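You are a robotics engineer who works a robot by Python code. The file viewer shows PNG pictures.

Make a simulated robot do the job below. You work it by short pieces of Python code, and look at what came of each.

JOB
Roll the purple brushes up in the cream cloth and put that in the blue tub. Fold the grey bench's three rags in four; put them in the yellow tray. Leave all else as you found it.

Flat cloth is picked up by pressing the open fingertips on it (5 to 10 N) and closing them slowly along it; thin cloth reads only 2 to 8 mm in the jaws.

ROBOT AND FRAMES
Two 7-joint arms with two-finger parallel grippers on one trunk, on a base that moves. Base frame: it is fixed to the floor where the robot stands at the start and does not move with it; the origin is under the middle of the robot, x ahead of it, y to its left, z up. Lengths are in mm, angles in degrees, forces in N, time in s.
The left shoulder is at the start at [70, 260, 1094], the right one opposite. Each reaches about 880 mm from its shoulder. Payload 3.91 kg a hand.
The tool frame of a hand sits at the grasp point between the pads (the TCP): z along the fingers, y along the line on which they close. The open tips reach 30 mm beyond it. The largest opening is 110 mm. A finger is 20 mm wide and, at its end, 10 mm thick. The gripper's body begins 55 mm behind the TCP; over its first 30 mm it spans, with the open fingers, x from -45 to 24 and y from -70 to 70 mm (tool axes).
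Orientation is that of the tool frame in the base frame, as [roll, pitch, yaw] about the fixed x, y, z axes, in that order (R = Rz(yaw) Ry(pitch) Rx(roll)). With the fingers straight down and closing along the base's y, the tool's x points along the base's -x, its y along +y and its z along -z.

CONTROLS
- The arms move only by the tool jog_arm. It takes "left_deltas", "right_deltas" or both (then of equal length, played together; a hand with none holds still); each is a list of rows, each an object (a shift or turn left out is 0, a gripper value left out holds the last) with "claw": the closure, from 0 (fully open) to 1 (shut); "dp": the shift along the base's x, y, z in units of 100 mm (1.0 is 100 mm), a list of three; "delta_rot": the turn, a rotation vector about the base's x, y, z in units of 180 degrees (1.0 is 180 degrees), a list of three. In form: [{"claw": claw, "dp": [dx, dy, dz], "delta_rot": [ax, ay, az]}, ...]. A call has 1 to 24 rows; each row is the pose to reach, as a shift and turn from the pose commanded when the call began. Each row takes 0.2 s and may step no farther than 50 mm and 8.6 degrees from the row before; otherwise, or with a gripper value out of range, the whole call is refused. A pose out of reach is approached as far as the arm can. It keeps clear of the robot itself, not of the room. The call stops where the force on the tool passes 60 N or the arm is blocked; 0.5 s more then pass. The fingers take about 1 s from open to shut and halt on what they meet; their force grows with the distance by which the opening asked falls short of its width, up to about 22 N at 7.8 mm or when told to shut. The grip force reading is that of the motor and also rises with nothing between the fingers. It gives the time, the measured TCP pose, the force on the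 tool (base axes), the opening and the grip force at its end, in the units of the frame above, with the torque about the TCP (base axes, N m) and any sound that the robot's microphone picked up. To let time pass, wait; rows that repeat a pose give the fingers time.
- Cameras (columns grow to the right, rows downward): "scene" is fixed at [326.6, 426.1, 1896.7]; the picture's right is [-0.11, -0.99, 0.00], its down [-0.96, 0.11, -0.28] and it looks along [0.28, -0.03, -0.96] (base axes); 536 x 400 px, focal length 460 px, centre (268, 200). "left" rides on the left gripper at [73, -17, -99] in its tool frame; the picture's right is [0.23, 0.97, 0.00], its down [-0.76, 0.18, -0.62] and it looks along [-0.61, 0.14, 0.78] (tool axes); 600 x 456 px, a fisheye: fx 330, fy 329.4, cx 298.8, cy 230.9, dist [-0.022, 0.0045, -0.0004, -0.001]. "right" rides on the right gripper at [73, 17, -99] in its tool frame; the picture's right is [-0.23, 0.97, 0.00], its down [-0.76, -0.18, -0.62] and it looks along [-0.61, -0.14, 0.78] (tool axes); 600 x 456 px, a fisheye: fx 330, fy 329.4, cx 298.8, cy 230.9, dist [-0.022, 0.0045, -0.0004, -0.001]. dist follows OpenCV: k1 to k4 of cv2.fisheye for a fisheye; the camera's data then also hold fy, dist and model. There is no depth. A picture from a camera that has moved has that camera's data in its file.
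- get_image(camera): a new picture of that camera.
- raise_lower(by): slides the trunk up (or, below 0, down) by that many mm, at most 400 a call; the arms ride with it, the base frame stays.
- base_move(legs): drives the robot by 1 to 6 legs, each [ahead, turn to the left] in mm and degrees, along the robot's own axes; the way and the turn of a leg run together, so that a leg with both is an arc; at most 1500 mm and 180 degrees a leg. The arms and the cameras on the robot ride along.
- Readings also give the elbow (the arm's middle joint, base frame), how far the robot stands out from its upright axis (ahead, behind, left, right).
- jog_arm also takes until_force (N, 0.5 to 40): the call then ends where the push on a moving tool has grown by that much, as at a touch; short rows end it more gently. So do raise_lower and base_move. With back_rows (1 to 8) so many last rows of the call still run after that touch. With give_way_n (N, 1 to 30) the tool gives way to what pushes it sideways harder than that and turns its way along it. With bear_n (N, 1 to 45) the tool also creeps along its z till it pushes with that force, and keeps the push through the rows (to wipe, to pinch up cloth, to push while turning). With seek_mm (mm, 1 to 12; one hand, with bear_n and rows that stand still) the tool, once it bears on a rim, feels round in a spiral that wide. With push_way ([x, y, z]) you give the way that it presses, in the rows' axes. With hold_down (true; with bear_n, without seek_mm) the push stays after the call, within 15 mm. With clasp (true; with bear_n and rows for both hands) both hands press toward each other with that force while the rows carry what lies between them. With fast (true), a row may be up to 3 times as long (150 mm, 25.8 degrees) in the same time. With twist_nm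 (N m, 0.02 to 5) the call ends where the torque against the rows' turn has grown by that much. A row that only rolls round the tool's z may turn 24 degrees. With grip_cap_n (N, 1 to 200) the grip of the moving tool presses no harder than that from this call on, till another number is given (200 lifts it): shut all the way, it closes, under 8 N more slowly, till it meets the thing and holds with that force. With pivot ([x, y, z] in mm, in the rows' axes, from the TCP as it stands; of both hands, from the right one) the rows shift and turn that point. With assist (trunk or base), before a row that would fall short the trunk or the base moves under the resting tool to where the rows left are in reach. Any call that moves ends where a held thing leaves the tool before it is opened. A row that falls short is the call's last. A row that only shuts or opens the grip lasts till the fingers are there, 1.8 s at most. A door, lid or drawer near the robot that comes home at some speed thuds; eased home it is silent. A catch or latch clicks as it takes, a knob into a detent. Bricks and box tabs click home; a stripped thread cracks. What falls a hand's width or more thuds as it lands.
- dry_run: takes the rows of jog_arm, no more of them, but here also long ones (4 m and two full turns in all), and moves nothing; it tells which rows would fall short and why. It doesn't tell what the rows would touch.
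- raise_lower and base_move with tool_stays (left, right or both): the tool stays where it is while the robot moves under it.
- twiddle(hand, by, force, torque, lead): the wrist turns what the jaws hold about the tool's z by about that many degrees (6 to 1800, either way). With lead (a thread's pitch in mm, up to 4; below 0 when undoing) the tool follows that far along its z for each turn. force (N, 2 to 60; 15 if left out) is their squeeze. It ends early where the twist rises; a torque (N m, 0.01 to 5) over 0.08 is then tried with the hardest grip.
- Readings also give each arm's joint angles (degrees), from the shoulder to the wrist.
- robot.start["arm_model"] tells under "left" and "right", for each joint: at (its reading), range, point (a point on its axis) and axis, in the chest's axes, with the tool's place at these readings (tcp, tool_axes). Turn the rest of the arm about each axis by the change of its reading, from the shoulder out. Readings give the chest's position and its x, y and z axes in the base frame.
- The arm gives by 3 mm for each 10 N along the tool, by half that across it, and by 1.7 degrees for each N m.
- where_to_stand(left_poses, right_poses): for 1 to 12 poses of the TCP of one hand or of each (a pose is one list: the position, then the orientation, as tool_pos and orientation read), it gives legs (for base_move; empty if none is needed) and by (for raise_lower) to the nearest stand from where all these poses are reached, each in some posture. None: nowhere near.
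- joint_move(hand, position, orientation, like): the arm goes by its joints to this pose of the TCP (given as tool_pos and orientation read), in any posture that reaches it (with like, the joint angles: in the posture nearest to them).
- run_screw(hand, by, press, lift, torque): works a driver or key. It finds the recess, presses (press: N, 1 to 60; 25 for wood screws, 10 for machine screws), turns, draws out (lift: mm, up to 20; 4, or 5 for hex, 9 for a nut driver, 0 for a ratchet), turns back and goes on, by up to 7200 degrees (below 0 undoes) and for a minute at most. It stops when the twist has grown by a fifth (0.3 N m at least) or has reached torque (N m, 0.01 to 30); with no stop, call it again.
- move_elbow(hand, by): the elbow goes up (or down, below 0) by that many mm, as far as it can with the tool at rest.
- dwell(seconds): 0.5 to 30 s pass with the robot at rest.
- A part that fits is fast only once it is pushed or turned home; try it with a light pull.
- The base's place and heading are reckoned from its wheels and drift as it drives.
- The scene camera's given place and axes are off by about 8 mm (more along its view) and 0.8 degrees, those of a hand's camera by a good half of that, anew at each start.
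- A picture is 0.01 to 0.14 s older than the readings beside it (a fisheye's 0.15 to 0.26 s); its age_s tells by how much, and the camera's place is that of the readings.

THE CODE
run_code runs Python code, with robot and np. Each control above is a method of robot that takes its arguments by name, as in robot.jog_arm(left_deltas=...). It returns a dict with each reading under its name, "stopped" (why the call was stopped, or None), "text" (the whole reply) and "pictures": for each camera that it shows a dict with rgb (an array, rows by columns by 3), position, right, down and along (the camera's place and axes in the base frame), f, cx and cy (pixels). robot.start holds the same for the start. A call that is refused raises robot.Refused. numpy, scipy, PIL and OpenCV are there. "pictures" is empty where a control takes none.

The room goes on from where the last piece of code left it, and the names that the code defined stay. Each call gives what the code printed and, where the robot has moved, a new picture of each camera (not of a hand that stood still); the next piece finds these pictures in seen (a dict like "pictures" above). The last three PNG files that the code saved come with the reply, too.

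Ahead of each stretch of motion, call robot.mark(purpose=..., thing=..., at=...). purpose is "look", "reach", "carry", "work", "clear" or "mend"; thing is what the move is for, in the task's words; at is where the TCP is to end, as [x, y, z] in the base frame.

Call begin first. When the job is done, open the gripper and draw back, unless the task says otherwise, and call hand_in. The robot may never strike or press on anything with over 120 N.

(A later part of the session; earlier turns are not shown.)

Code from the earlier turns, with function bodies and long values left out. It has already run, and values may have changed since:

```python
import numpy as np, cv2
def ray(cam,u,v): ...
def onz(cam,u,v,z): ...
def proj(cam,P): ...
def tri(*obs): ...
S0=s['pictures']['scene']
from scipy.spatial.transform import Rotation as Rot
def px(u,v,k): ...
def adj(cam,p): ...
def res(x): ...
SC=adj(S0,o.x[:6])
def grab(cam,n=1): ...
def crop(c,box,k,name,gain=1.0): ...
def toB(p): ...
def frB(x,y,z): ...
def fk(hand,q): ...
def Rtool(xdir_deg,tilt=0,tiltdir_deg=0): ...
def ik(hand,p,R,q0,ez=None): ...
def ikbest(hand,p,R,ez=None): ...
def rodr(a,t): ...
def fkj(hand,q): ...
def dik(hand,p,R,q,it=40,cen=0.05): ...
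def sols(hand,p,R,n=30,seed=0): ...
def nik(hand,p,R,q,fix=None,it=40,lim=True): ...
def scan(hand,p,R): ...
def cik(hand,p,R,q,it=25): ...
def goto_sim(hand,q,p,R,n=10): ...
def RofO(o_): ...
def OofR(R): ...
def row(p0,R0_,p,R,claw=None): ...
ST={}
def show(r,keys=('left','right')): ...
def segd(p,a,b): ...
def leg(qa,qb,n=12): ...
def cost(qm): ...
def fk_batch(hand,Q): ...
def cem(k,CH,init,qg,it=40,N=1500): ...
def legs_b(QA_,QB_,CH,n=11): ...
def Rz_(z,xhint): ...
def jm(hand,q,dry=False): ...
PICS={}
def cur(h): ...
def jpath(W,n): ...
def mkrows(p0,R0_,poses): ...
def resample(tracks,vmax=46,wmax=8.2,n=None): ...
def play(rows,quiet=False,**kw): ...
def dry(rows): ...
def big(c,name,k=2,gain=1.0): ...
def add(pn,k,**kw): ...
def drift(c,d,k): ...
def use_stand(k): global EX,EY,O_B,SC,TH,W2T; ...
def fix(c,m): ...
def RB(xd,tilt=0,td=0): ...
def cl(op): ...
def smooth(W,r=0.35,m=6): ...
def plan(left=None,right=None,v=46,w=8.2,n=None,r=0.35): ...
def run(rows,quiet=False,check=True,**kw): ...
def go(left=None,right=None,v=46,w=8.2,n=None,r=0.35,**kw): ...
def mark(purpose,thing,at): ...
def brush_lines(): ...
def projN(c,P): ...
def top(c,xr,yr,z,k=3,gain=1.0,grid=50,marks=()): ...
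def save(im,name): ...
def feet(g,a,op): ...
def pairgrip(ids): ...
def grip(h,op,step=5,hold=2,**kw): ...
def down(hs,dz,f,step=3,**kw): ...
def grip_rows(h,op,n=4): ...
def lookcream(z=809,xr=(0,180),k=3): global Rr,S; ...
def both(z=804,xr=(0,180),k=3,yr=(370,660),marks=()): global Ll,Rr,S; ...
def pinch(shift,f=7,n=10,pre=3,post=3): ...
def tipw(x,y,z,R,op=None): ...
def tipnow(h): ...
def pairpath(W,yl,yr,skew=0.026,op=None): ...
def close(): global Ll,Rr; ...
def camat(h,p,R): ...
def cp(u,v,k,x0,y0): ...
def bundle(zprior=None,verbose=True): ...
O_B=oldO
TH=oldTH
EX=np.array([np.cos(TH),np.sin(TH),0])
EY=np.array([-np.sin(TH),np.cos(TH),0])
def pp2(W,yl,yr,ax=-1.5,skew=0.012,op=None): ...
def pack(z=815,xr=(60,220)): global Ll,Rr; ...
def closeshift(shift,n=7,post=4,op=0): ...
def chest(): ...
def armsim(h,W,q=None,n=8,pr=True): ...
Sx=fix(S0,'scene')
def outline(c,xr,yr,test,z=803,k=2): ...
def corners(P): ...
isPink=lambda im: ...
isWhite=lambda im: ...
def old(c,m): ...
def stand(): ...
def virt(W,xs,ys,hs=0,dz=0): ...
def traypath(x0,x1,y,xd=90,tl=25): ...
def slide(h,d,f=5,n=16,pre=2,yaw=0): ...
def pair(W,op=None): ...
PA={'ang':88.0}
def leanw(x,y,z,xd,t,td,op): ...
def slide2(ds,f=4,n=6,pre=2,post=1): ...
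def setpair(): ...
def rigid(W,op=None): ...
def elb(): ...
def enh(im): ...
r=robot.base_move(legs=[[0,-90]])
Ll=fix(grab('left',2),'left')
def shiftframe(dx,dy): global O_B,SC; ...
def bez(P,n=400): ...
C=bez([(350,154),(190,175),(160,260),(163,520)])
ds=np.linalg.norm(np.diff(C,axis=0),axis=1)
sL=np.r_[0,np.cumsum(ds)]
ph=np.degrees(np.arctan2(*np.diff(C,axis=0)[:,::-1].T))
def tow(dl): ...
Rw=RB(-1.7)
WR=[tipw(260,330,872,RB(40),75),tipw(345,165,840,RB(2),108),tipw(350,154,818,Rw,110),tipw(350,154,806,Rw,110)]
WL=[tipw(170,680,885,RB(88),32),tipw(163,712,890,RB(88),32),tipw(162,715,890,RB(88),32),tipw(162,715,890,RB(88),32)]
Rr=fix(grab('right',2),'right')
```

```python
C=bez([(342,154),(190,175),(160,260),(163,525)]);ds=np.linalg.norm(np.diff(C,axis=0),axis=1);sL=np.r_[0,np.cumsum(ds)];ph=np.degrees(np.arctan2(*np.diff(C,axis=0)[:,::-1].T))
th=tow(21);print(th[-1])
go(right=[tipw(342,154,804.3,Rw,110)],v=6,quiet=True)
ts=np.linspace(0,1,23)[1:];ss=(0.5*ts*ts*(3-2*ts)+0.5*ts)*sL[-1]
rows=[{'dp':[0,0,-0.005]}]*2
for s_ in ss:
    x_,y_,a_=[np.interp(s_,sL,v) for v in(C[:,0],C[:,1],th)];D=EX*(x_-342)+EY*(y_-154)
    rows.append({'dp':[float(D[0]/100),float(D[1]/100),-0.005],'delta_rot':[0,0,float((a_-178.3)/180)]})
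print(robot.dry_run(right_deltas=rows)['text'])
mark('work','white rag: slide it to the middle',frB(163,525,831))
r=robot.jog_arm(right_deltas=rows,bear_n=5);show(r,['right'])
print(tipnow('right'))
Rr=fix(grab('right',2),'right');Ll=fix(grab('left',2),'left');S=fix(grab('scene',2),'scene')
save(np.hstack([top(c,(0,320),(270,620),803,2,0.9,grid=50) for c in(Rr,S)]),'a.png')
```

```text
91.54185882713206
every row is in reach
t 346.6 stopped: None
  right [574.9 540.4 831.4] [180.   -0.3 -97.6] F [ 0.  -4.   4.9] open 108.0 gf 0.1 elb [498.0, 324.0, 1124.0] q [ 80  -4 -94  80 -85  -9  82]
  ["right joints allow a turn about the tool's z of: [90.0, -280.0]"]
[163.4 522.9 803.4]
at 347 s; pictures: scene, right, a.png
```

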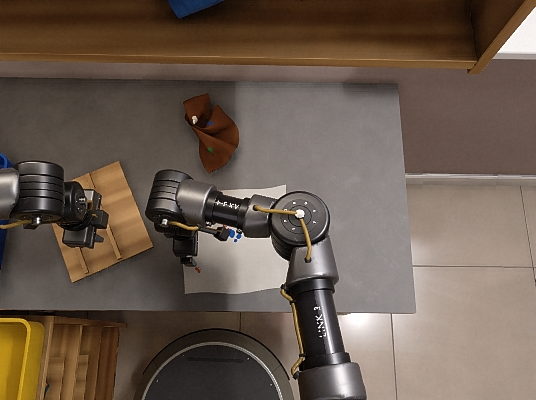

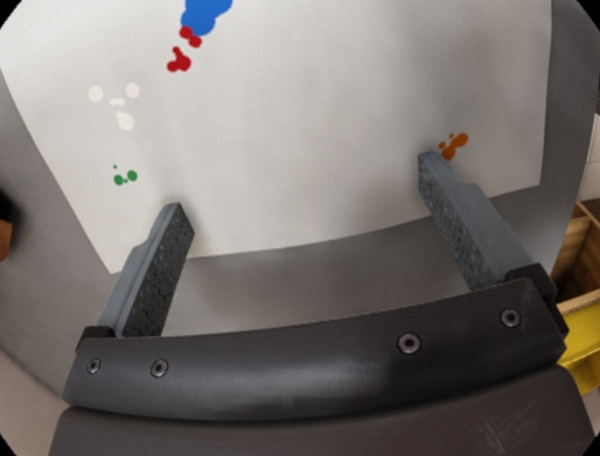

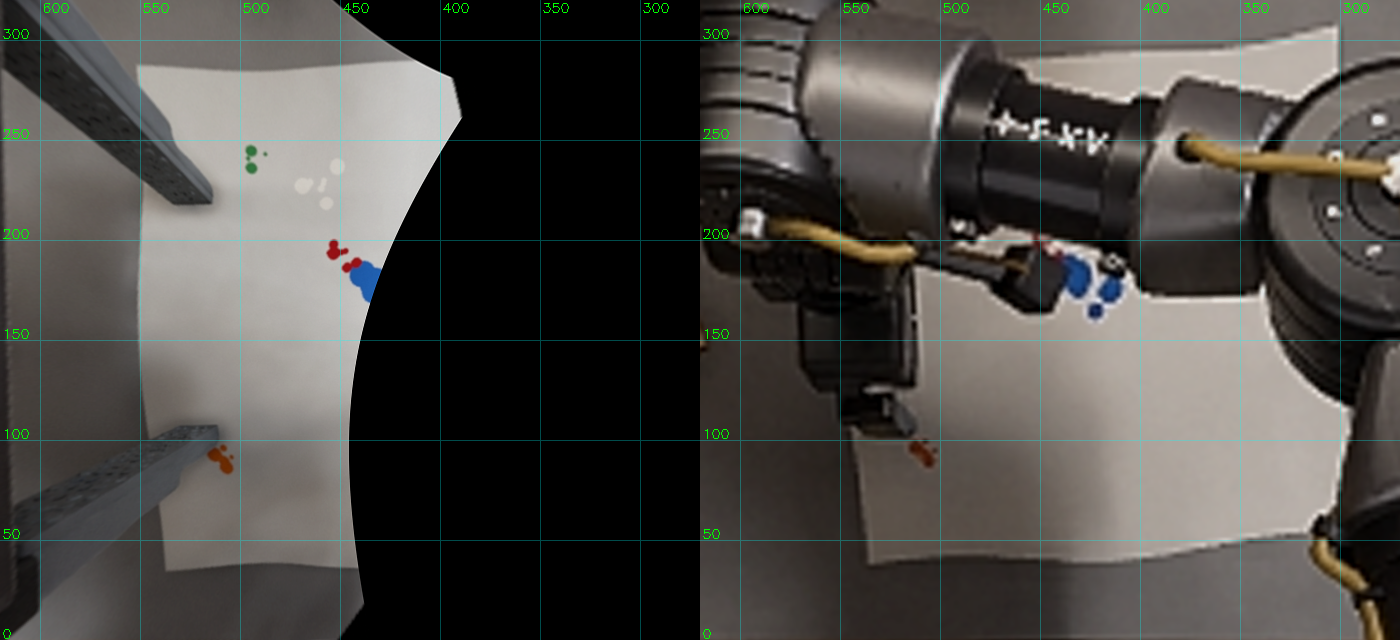

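```python
AP=94.2;PA['ang']=AP
Rl,Rp=RB(AP),RB(AP-180)
WR=[tipw(163,520,835,Rp,100),tipw(173,395,850,Rp,60),tipw(177,325,835,Rp,34),tipw(177,325,814,Rp,32)]
WL=[tipw(162,712,888,RB(89),32),tipw(162,605,872,Rl,32),tipw(162,523,840,Rl,32),tipw(162,523,814,Rl,32)]
mark('reach','white rag: ends of its centre line',WL[-1][0])
go(left=WL,right=WR,v=36)
print(tipnow('left'),tipnow('right'))
Rr=fix(grab('right',2),'right');Ll=fix(grab('left',2),'left');S=fix(grab('scene',2),'scene')
mk=feet(tipnow('left'),AP,32)+feet(tipnow('right'),AP,32)
save(np.hstack([top(c,(10,330),(270,570),803,2.5,0.9,grid=50,marks=mk) for c in(Ll,Rr)]),'a.png')
```

```text
t 348.7 stopped: None
  left [574.8 540.1 840.9] [180.   -0.1  85.2] F [-0.5  0.5  0. ] open 31.9 gf 0.1 elb [587.0, 754.0, 1202.0] q [  93    1 -114   94  -66    2   98]
  right [557.4 344.7 840.2] [-179.7    0.2  -95.1] F [ 0.1 -0.5 -0.1] open 32.4 gf 0.1 elb [459.0, 155.0, 1206.0] q [  94   22 -116  104  -65   -2   75]
  ["left joints allow a turn about the tool's z of: [280.0, -80.0]", "right joints allow a turn about the tool's z of: [100.0, -250.0]"]
[163.3 522.8 812.9] [177.  327.2 812.2]
at 349 s; pictures: scene, right, left, a.png
```

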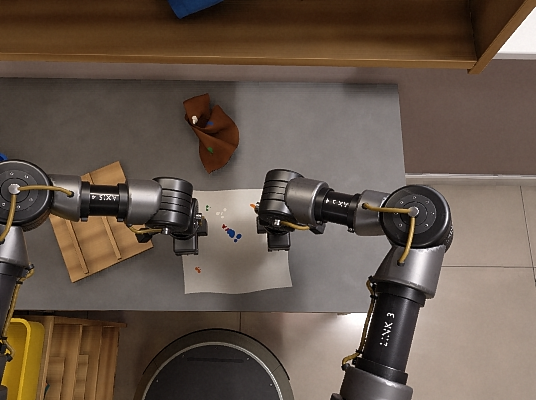

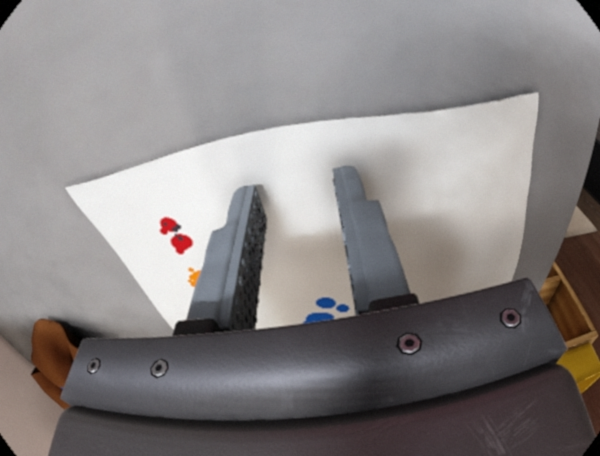

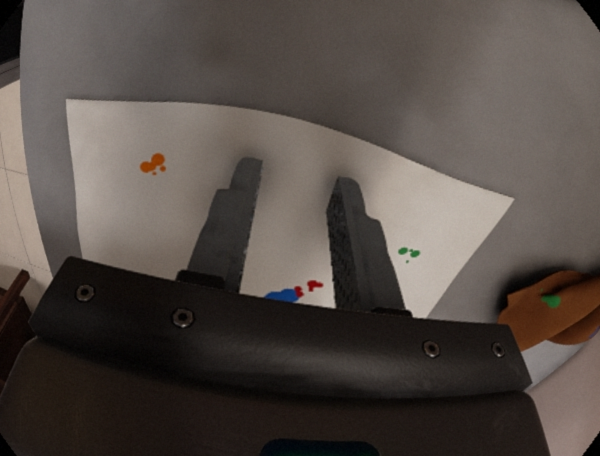

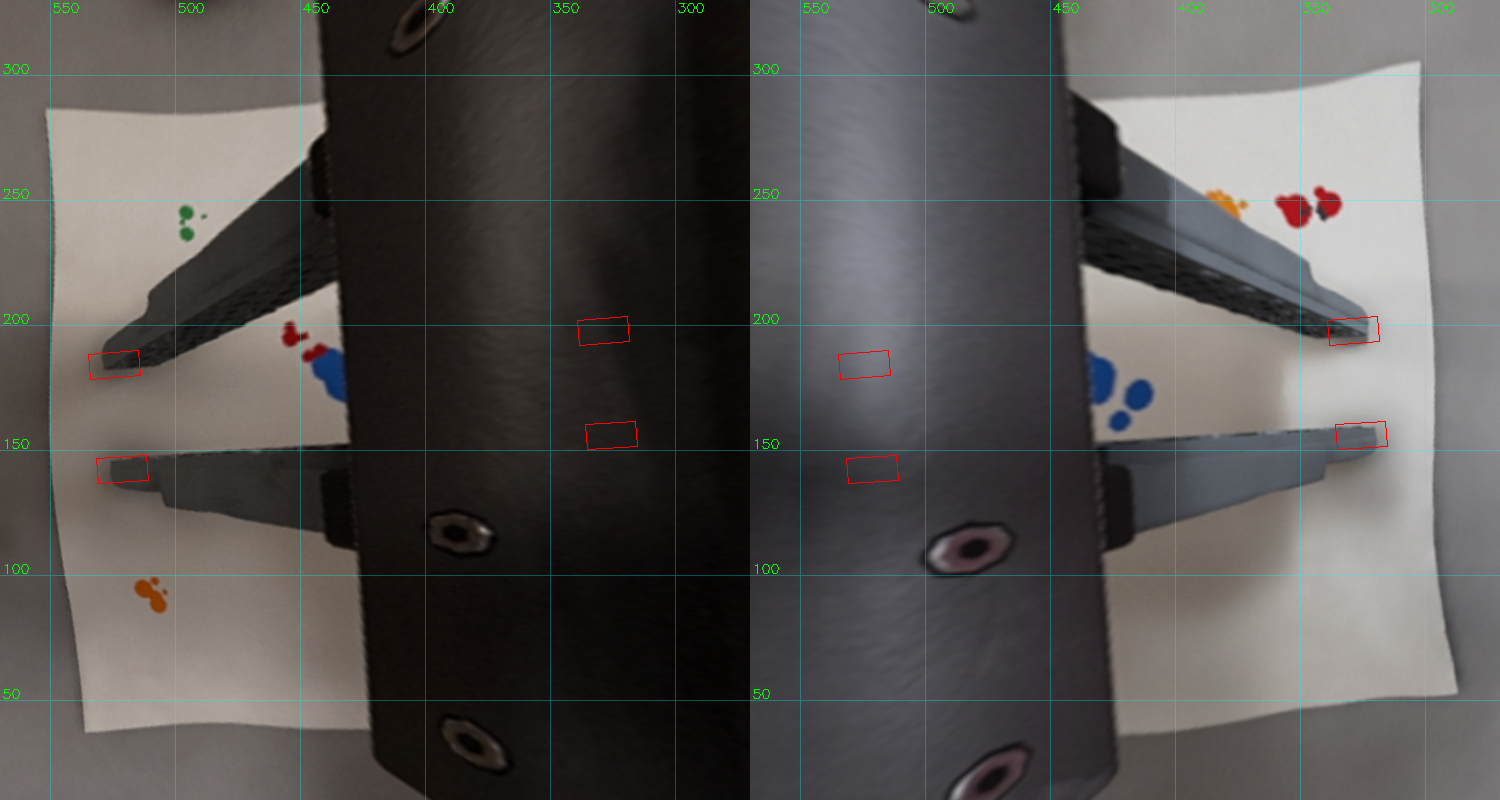

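```python
go(left=[tipw(162.5,523,805,Rl,32)],right=[tipw(176,326,805,Rp,32)],v=6,quiet=True)
r=pinch({'left':[0,0,0],'right':[0,0,0]},f=7,n=10,pre=3,post=3)
print(tipnow('left'),tipnow('right'))
Rr=fix(grab('right',2),'right');Ll=fix(grab('left',2),'left')
save(np.hstack([top(c,(10,330),(270,570),803,2.5,0.9,grid=50) for c in(Ll,Rr)]),'a.png')
```

```text
t 358.7 stopped: None
  left [572.6 540.2 831.1] [179.9   0.   85.3] F [-1.2 -1.   6.5] open 2.4 gf 7.6 elb [587.0, 753.0, 1195.0] q [  91    1 -115   93  -65    0   98]
  right [555.1 343.5 831.4] [-179.9   -0.2  -94.7] F [-1.6 -0.7  6.8] open 2.4 gf 13.8 elb [461.0, 158.0, 1203.0] q [  93   21 -117  102  -64   -3   74]
  ["left joints allow a turn about the tool's z of: [280.0, -80.0]", "right joints allow a turn about the tool's z of: [100.0, -250.0]"]
[161.2 522.5 803.1] [174.8 325.4 803.4]
at 359 s; pictures: scene, right, left, a.png
```

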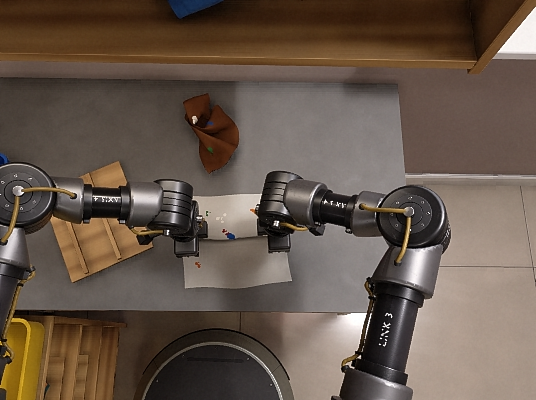

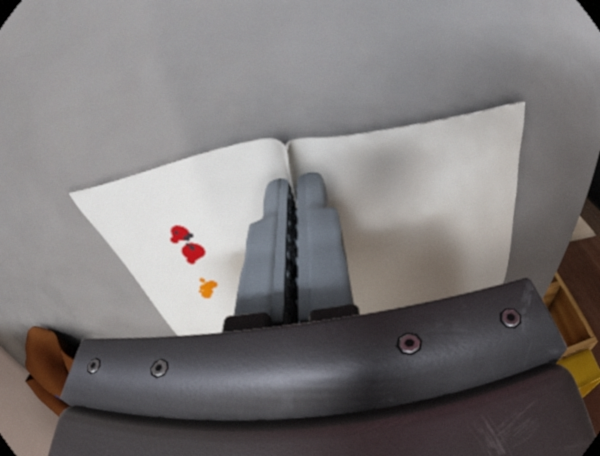

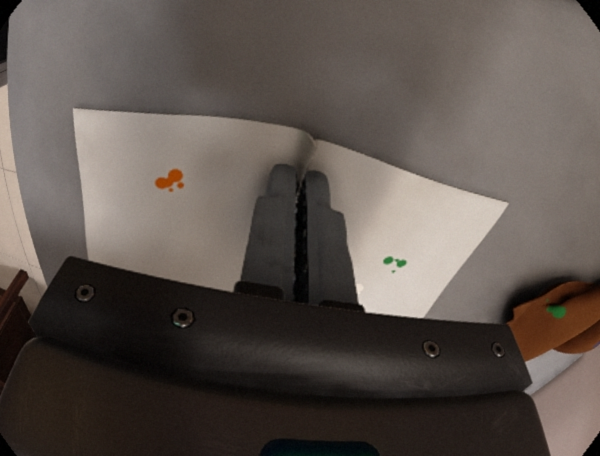

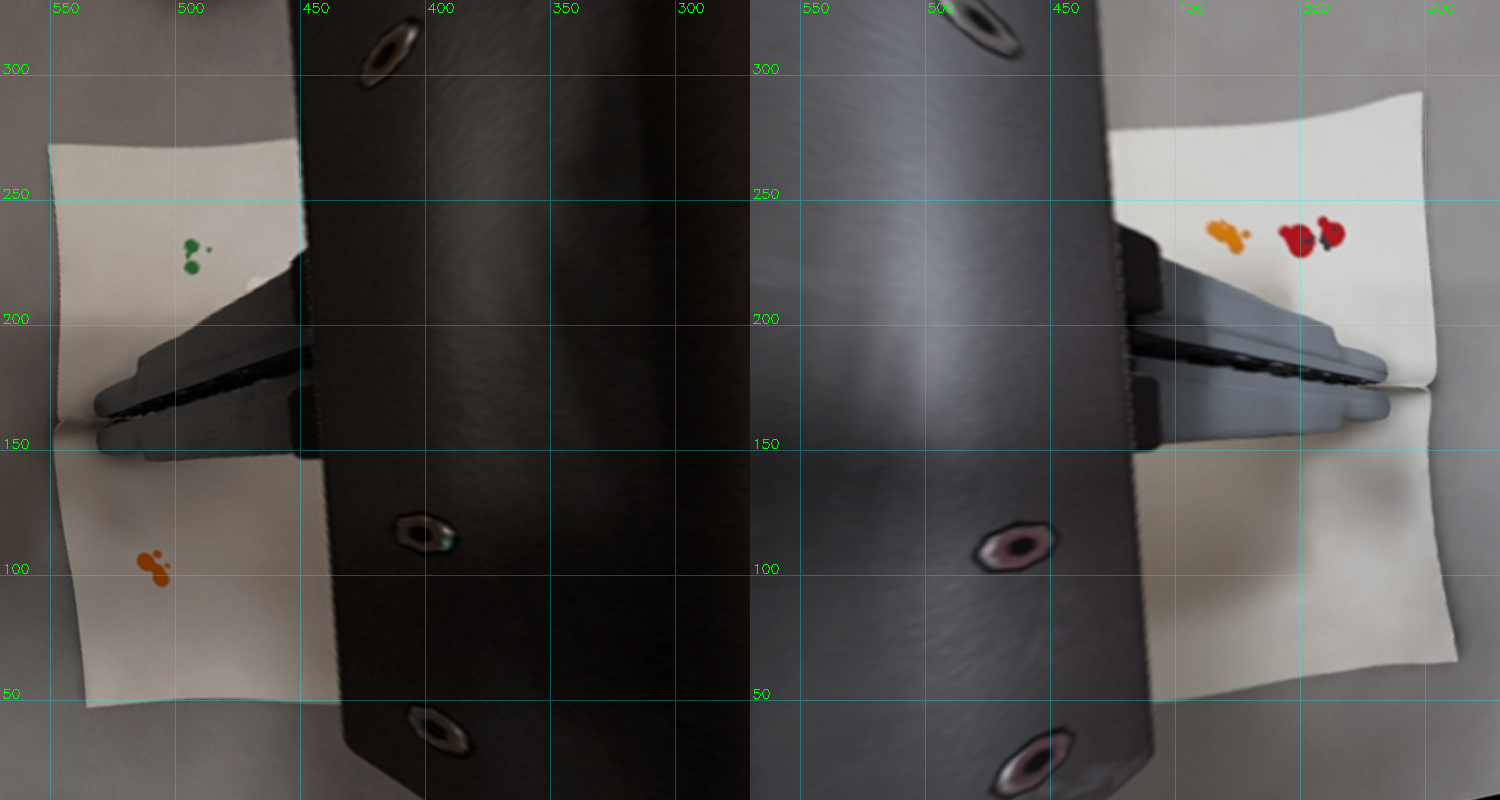

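```python
c,psi=setpair();print(c,psi)
W=rigid([(c[0],c[1],835,psi,0),(183,435,915,93,0),(240,455,938,91,0),(292,464,935,90,0)])
mark('work','white rag: first fold',tipw(122,564,810,RB(90))[0])
go(**W,v=24)
print(ST['left_opening'],ST['left_finger_force'],ST['right_opening'],ST['right_finger_force'])
Rr=fix(grab('right'),'right');Ll=fix(grab('left'),'left');save(np.hstack([Ll['rgb'],Rr['rgb']]),'b.png')
if ST['left_opening']>1.2 and ST['right_opening']>1.2:
    W=rigid([(268,464,913,90,2),(222,464,880,90,8),(172,464,843,90,16),(138,464,818,90,23),(122,464,810.5,90,25)])
    go(**W,v=20,r=0.4)
print(tipnow('left'),tipnow('right'))
Rr=fix(grab('right',2),'right');Ll=fix(grab('left',2),'left');S=fix(grab('scene',2),'scene')
save(np.hstack([top(c,(60,300),(320,620),805,1.8,0.9,grid=50) for c in(Ll,Rr,S)]),'a.png')
```

```text
[168.  424.  803.3] 93.96050073052767
t 361.2 stopped: None
  left [709.6 559.9 959.5] [-179.9   -0.1   81.4] F [-0.3 -0.2 -0.5] open 2.4 gf 7.3 elb [576.0, 754.0, 1288.0] q [ 106    0 -120   69  -68   25   72]
  right [677.7 364.6 958.9] [-179.8   -0.3  -98.6] F [ 0.2  0.2 -0.4] open 2.4 gf 13.8 elb [482.0, 235.0, 1279.0] q [ 104    9 -115   73  -72   20   62]
  ["left joints allow a turn about the tool's z of: [260.0, -110.0]", "right joints allow a turn about the tool's z of: [110.0, -250.0]"]
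2.4 7.3 2.4 13.8
t 364.7 stopped: None
  left [527.9 587.8 835.7] [154.8   0.2  81.2] F [-0.3  0.1 -0.4] open 2.4 gf 7.3 elb [577.0, 719.0, 1209.0] q [  94   -5 -124  122  -74  -34  130]
  right [497.4 392.3 837.2] [-155.2    0.1  -98.7] F [-0.2  0.7  0.1] open 2.4 gf 13.9 elb [488.0, 225.0, 1194.0] q [  92   10 -123  129  -74  -41  118]
  ["left joints allow a turn about the tool's z of: [300.0, -40.0]", "right joints allow a turn about the tool's z of: [50.0, -290.0]"]
[121.4 562.5 810.4] [121.8 364.7 811.8]
at 365 s; pictures: scene, right, left, b.png, a.png
```

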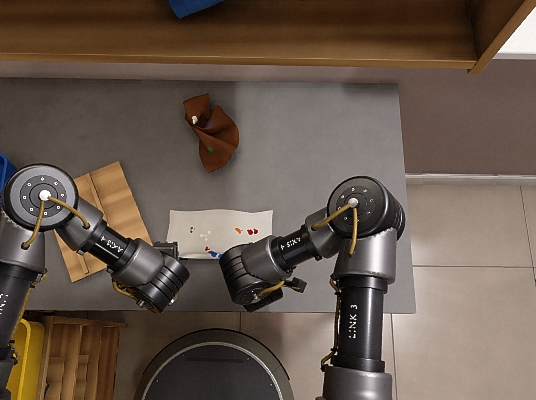

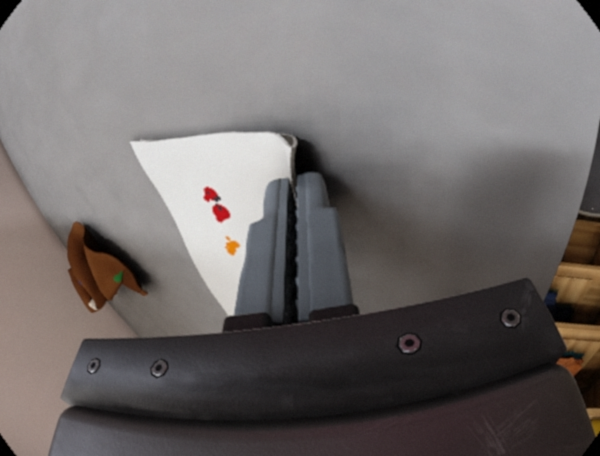

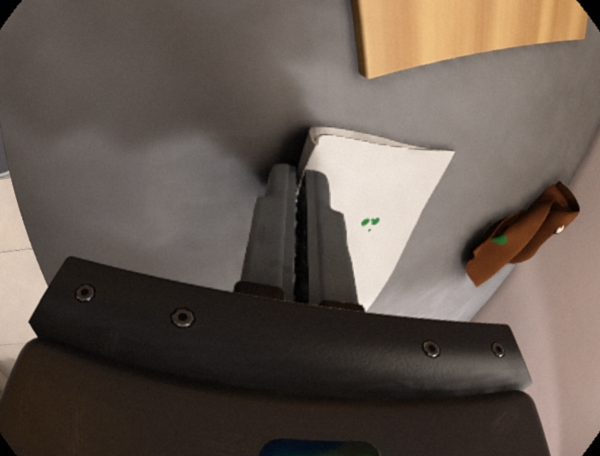

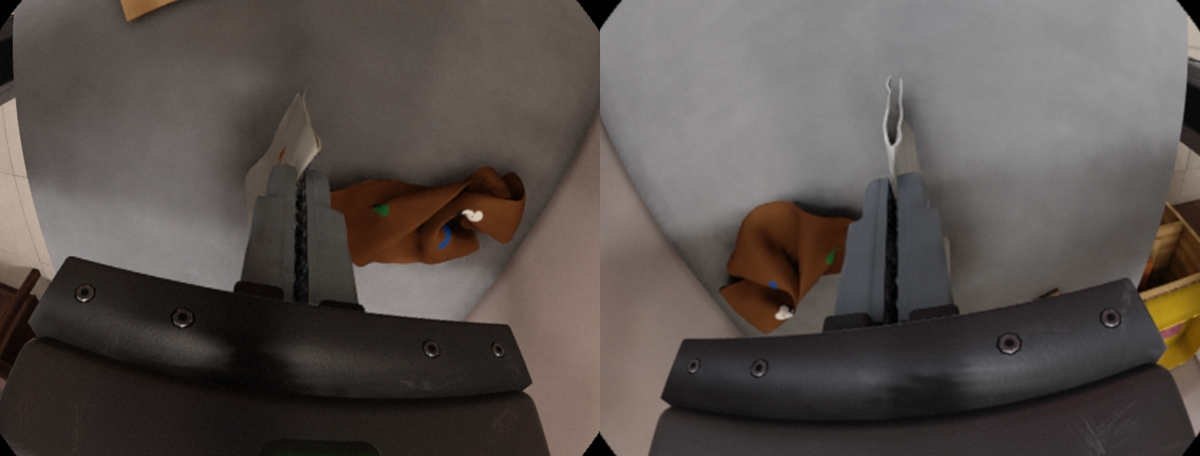

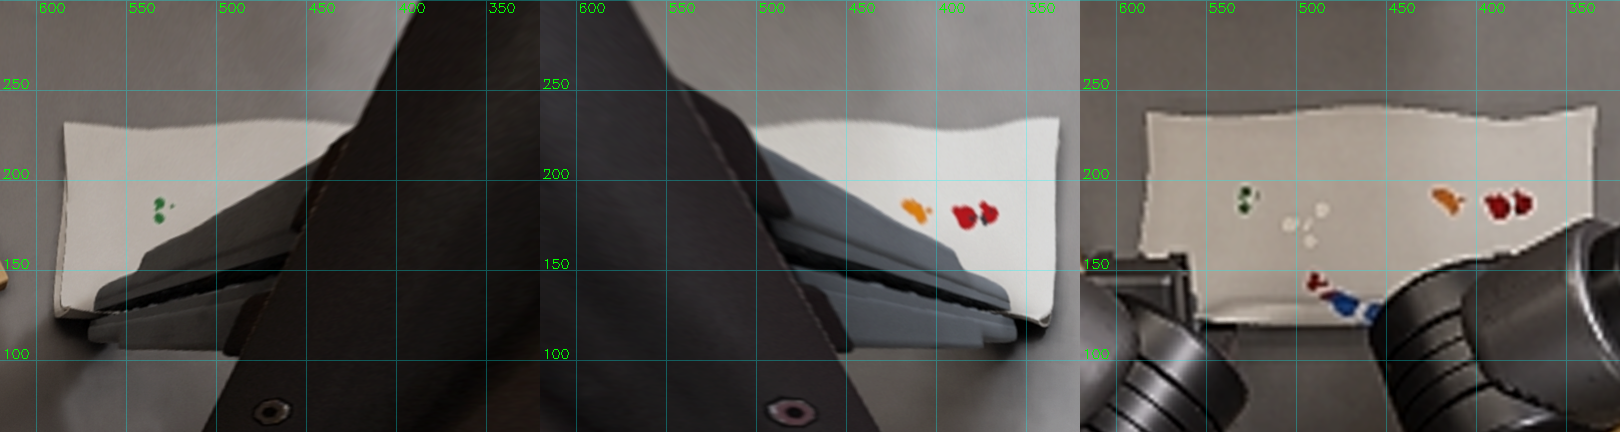

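```python
setpair()
W=rigid([(112,464,812,90,25,24),(103,464,832,90,22,32)])
A2=0.0
W['left']+=[tipw(112,545,862,RB(55,14,0),32),leanw(118,485,850,A2+8,12,A2,32),leanw(119,461,828,A2,12,A2,32)]
W['right']+=[tipw(165,335,865,RB(-55,6,0),32),leanw(240,415,850,A2-8,12,A2+180,32),leanw(238,458,824,A2,12,A2+180,32)]
print(dry(plan(left=W['left'],right=W['right'],v=28)))
mark('clear','white rag',W['left'][1][0])
run(plan(left=W['left'][:1],right=W['right'][:1],n=4),quiet=True)
mark('reach','white rag: ends of the second crease',W['right'][-1][0])
go(left=W['left'][1:],right=W['right'][1:],v=28)
print(tipnow('left'),tipnow('right'))
Rr=fix(grab('right',3),'right');Ll=fix(grab('left',3),'left')
mk=feet((228,458),A2,32)+feet((129,461),A2,32)
save(np.vstack([top(c,(80,270),(310,610),804,3,1.0,grid=50,marks=mk) for c in(Rr,Ll)]),'a.png')
```

```text
left hand would fall short: row 3, 4, 5 (row 3: joint 2, 5 at its end (1 is at the shoulder); short by 11.0 mm and 9.0 degrees; the last pose is in reach with the trunk moved by 100.0 mm; with assist the robot looks for a place from which the rows are in reach)
right hand would fall short: row 2, 3, 4 (row 2: the arm would meet the other arm; short by 4.0 mm and 5.0 degrees; another posture of the arm reaches the last pose; with assist the robot looks for a place from which the rows are in reach)
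Traceback (most recent call last):
  File "code135", line 8, in <module>
    run(plan(left=W['left'][:1],right=W['right'][:1],n=4),quiet=True)
    ~~~^^^^^^^^^^^^^^^^^^^^^^^^^^^^^^^^^^^^^^^^^^^^^^^^^^^^^^^^^^^^^^
  File "code29", line 25, in run
    if 'every row' not in t: raise RuntimeError(t)
                             ^^^^^^^^^^^^^^^^^^^^^
RuntimeError: left hand would fall short: row 3, 4 (row 3: joint 2, 5 at its end (1 is at the shoulder); short by 4.0 mm and 5.0 degrees; another posture of the arm reaches the last pose; with assist the robot looks for a place from which the rows are in reach)
right hand would fall short: row 3, 4 (row 3: the arm would meet the other arm; short by 6.0 mm and 7.0 degrees; another posture of the arm reaches the last pose; with assist the robot looks for a place from which the rows are in reach)
at 365 s; pictures: scene
```

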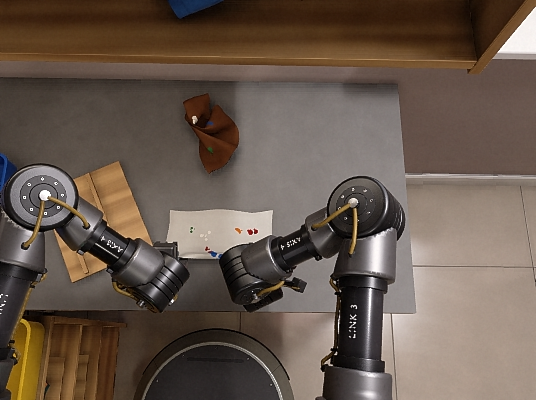

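```python
def setpair(t=0):
    a,b=tipnow('left'),tipnow('right');c=(a+b)/2;psi=np.degrees(np.arctan2(*(a-b)[1::-1]))
    M=Rot.from_euler('z',psi+np.degrees(TH),degrees=True).as_matrix()@Rot.from_euler('x',-t,degrees=True).as_matrix();c0=frB(*c)
    PA['rel']={h:(M.T@(cur(h)[0]-c0),M.T@cur(h)[1]) for h in('left','right')};return c,psi
save(np.hstack([top(PICS[k_],(-480,20),(860,1230),780,1.1,1.3,grid=50) for k_ in('tL','pL','tR','pR')]),'a.png')
S=fix(grab('scene',4),'scene')
save(np.hstack([cv2.resize(c['rgb'][300:400,0:140],None,fx=5,fy=5,interpolation=cv2.INTER_CUBIC) for c in(S0,S)]),'b.png')
```

```text
at 365 s; pictures: a.png, b.png
```

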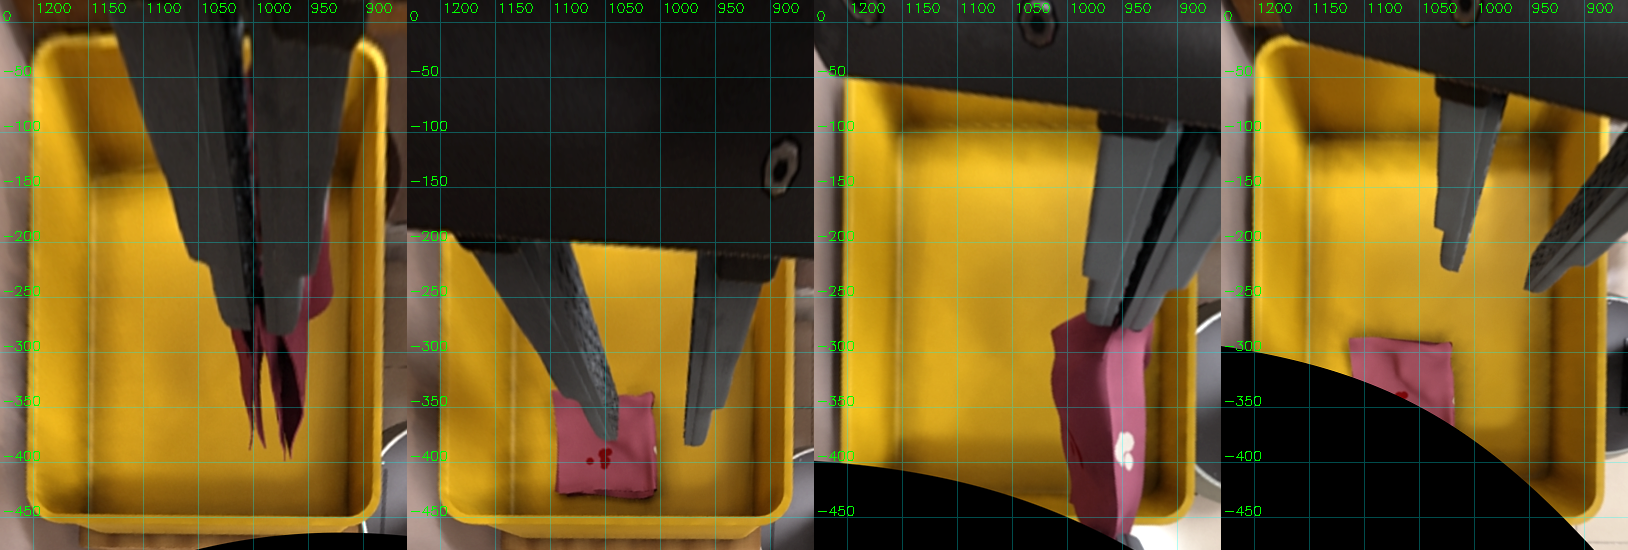

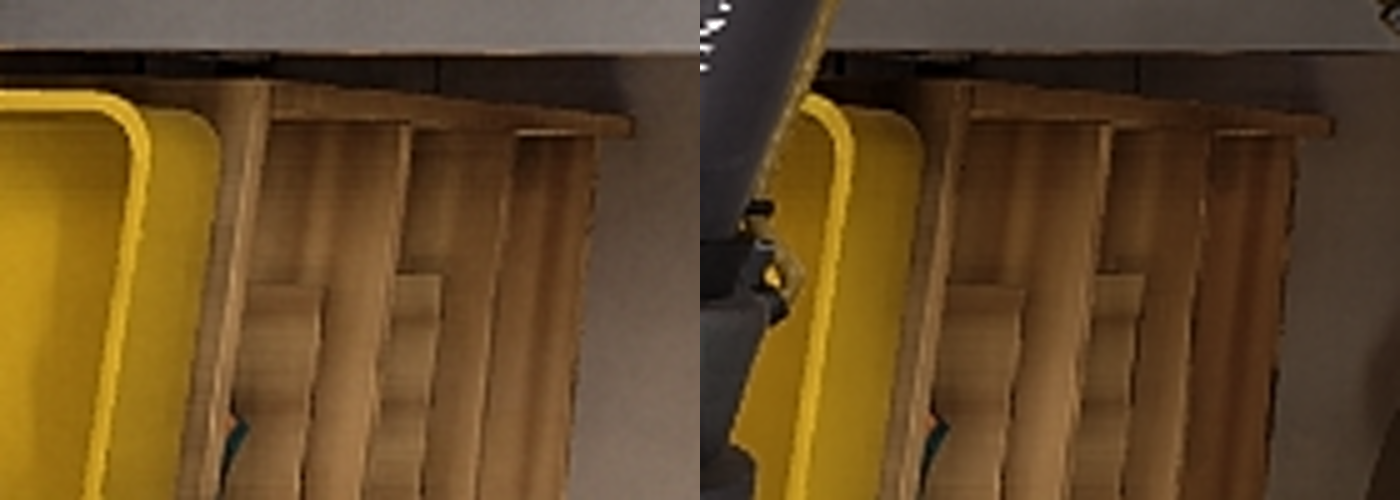

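```python
setpair(25)
W=rigid([(112,464,812,90,25,24),(103,464,832,90,22,32)])
A2=0.0
W['left']+=[tipw(112,545,862,RB(55,14,0),32),leanw(118,485,850,A2+8,12,A2,32),leanw(119,461,828,A2,12,A2,32)]
W['right']+=[tipw(165,335,865,RB(-55,6,0),32),leanw(240,415,850,A2-8,12,A2+180,32),leanw(238,458,824,A2,12,A2+180,32)]
t=dry(plan(left=W['left'],right=W['right'],v=28));print(t)
if 'every row' in t:
    mark('clear','white rag',W['left'][1][0])
    run(plan(left=W['left'][:1],right=W['right'][:1],n=4),quiet=True)
    mark('reach','white rag: ends of the second crease',W['right'][-1][0])
    go(left=W['left'][1:],right=W['right'][1:],v=28)
    print(tipnow('left'),tipnow('right'))
    Rr=fix(grab('right',3),'right');Ll=fix(grab('left',3),'left')
    mk=feet((228,458),A2,32)+feet((129,461),A2,32)
    save(np.vstack([top(c,(80,270),(310,610),804,3,1.0,grid=50,marks=mk) for c in(Rr,Ll)]),'a.png')
```

```text
every row is in reach
t 369.9 stopped: None
  left [524.2 486.1 858.1] [-179.8  -11.9   -9.3] F [ 0.   0.4 -0.3] open 31.4 gf 0.1 elb [555.0, 675.0, 1240.0] q [  99  -12 -118  102  -64   -8   24]
  right [634.3 464.8 853.9] [-179.8   12.    -9. ] F [ 0.  -0.4 -0.2] open 31.9 gf 0.0 elb [503.0, 329.0, 1223.0] q [  97   -6 -128   66  -59   32  -16]
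  ["left joints allow a turn about the tool's z of: [160.0, -150.0]", "right joints allow a turn about the tool's z of: [200.0, -170.0]"]
[127.6 461.5 830.7] [228.1 457.8 826.5]
at 370 s; pictures: scene, right, left, a.png
```

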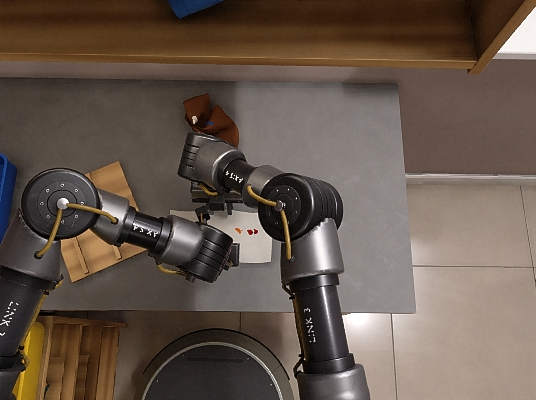

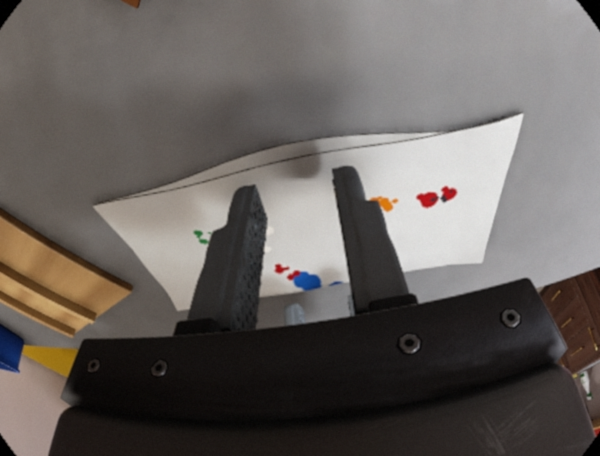

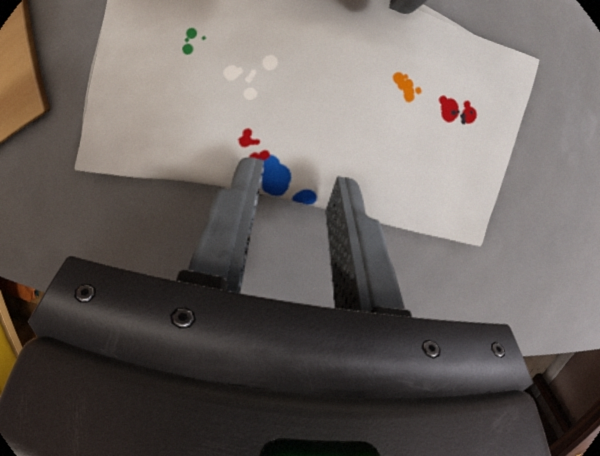

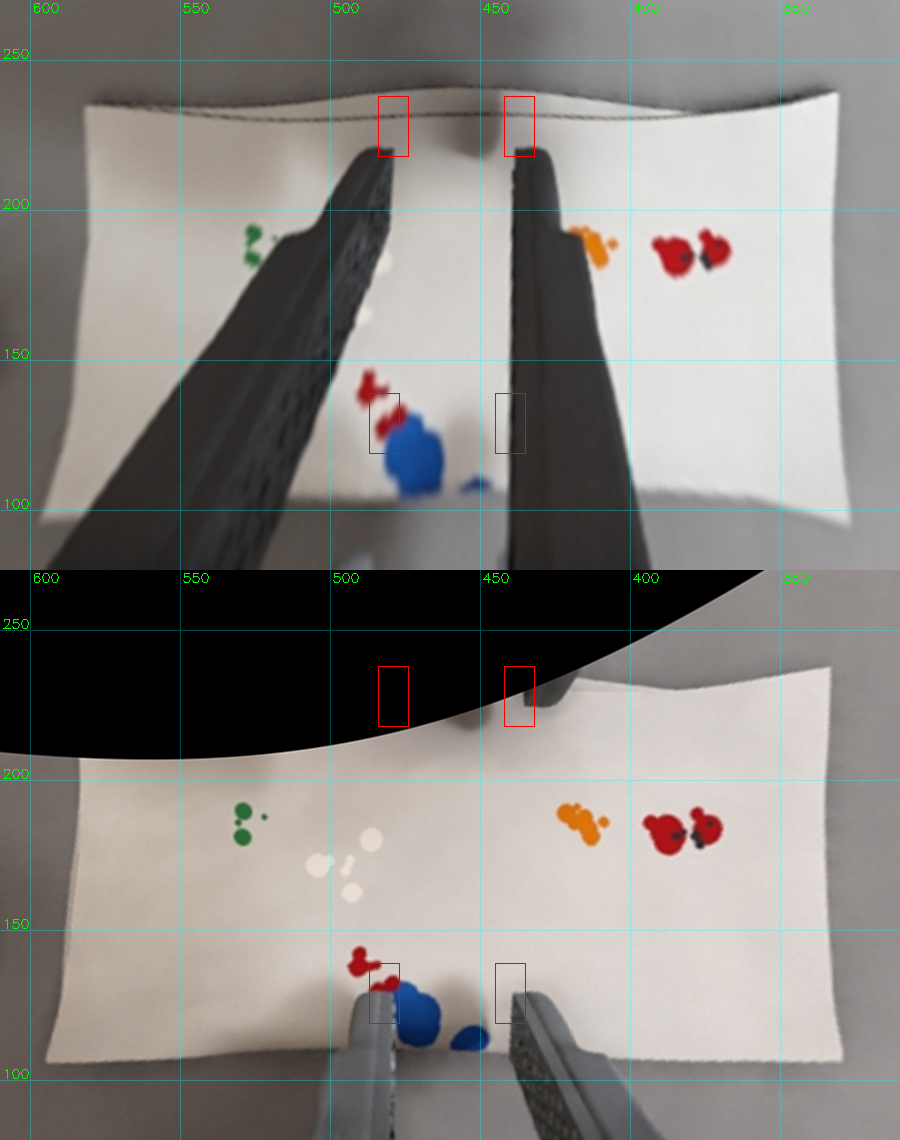

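```python
go(right=[leanw(238.7,456.5,804.2,A2,12,A2+180,32)],left=[leanw(119,462,805.5,A2,12,A2,32)],v=8,quiet=True)
print(tipnow('left'),tipnow('right'))
r=pinch({'left':[0,0,0],'right':[0,0,0]},f=7,n=8,pre=3,post=3)
print(tipnow('left'),tipnow('right'))
Rr=fix(grab('right',2),'right');Ll=fix(grab('left',2),'left');S=fix(grab('scene',2),'scene')
save(np.vstack([top(c,(80,270),(310,610),804,3,1.0,grid=50) for c in(Rr,Ll)]),'a.png')
```

```text
[129.1 462.3 807. ] [228.6 456.4 806.6]
t 379.4 stopped: None
  left [525.8 486.2 832.9] [179.9 -12.3  -8.8] F [-0.2  0.7  6.8] open 4.3 gf 4.1 elb [558.0, 675.0, 1214.0] q [  95  -12 -119   99  -64  -11   22]
  right [634.4 464.  832.8] [-180.    11.8   -9. ] F [-0.8 -1.   6.3] open 2.6 gf 5.8 elb [504.0, 331.0, 1201.0] q [  93   -6 -127   63  -61   30  -19]
  ["left joints allow a turn about the tool's z of: [200.0, -150.0]", "right joints allow a turn about the tool's z of: [200.0, -170.0]"]
[129.3 461.8 805.5] [228.4 457.  805.4]
at 379 s; pictures: scene, right, left, a.png
```

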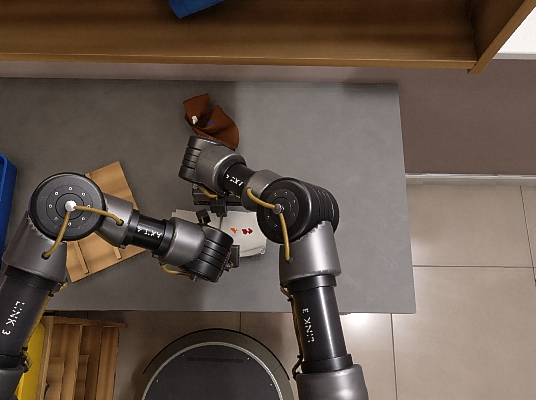

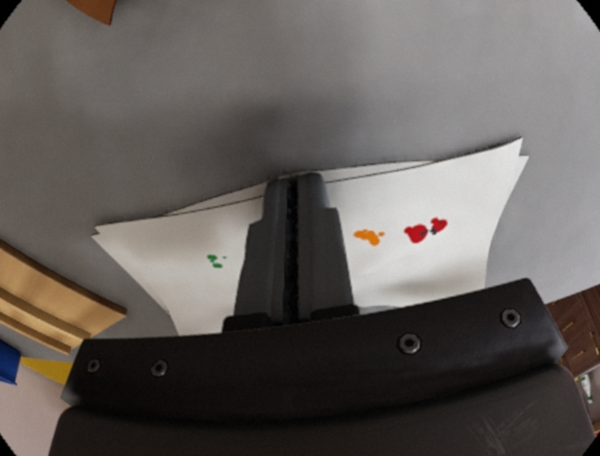

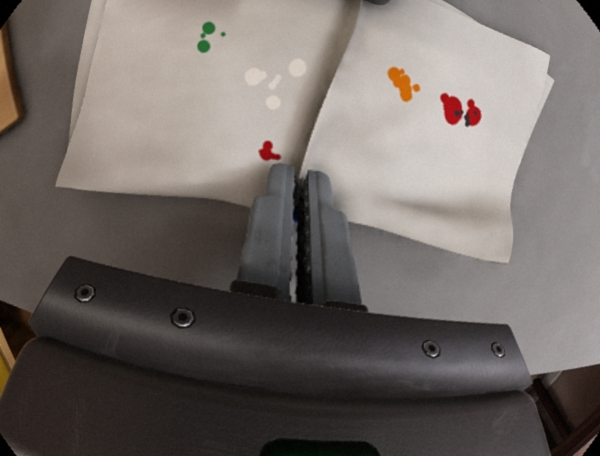

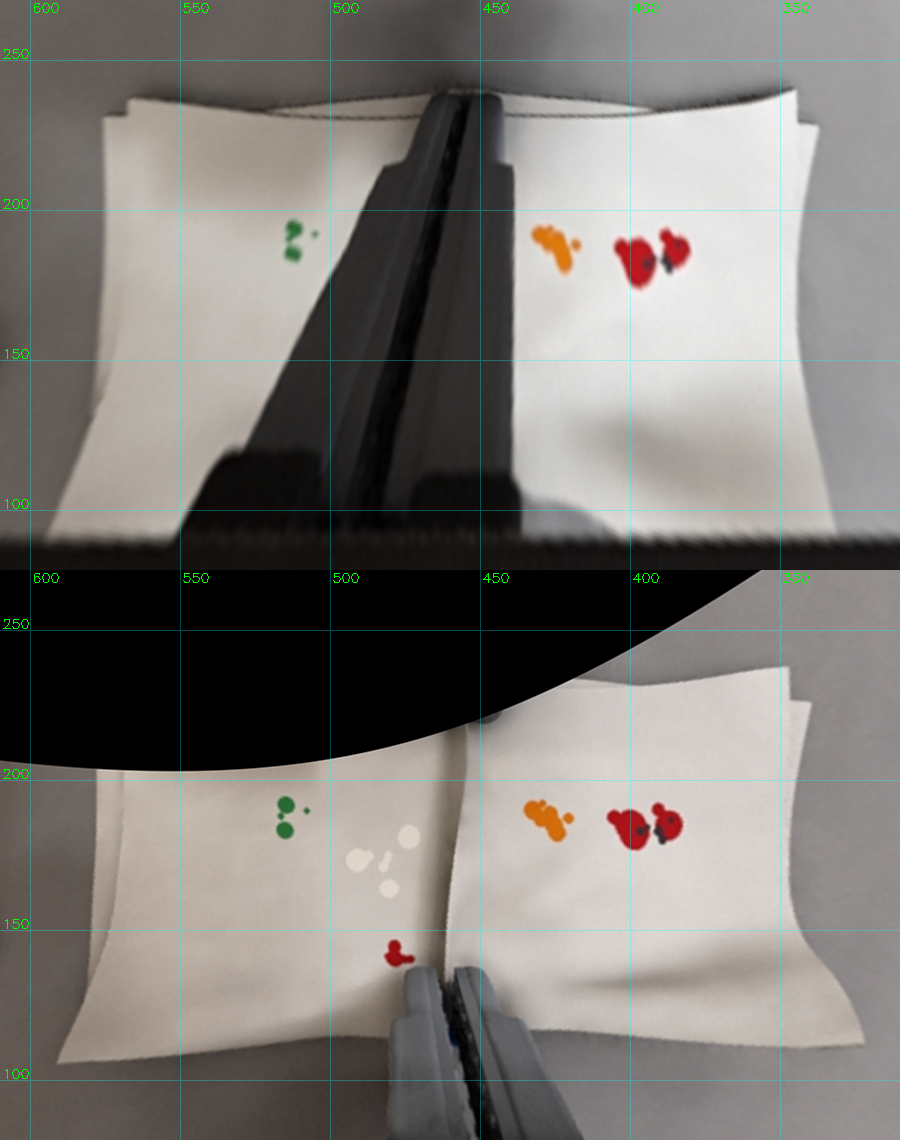

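```python
W=[leanw(238.5,457,807.5,A2,13,A2+180,0),leanw(239,457,809,A2,17,A2+180,22),leanw(239.3,456.5,807,A2,22,A2+180,25),leanw(239.3,456.5,804,A2,22,A2+180,25)]
t=dry(plan(right=W,v=8,w=3));print(t)
if 'every row' in t:
    mark('mend','white rag: take the lower layer too',W[-1][0])
    go(right=W,v=5,w=2.5,r=0.2)
    print(tipnow('right'))
    Rr=fix(grab('right',3),'right');Ll=fix(grab('left',2),'left')
    save(top(Rr,(180,270),(380,540),804,6,1.0,grid=10),'a.png');crop(Rr,(200,120,400,260),5,'b.png')
```

```text
every row is in reach
t 380.7 stopped: None
  right [640.1 462.3 832.5] [179.8  22.   -9.2] F [-0.6 -1.7  4.8] open 23.8 gf 0.0 elb [500.0, 385.0, 1176.0] q [  90  -15 -141   44  -63   55  -29]
  ["right joints allow a turn about the tool's z of: [30.0, -150.0]"]
[229.5 456.1 806.5]
at 381 s; pictures: scene, right, a.png, b.png
```

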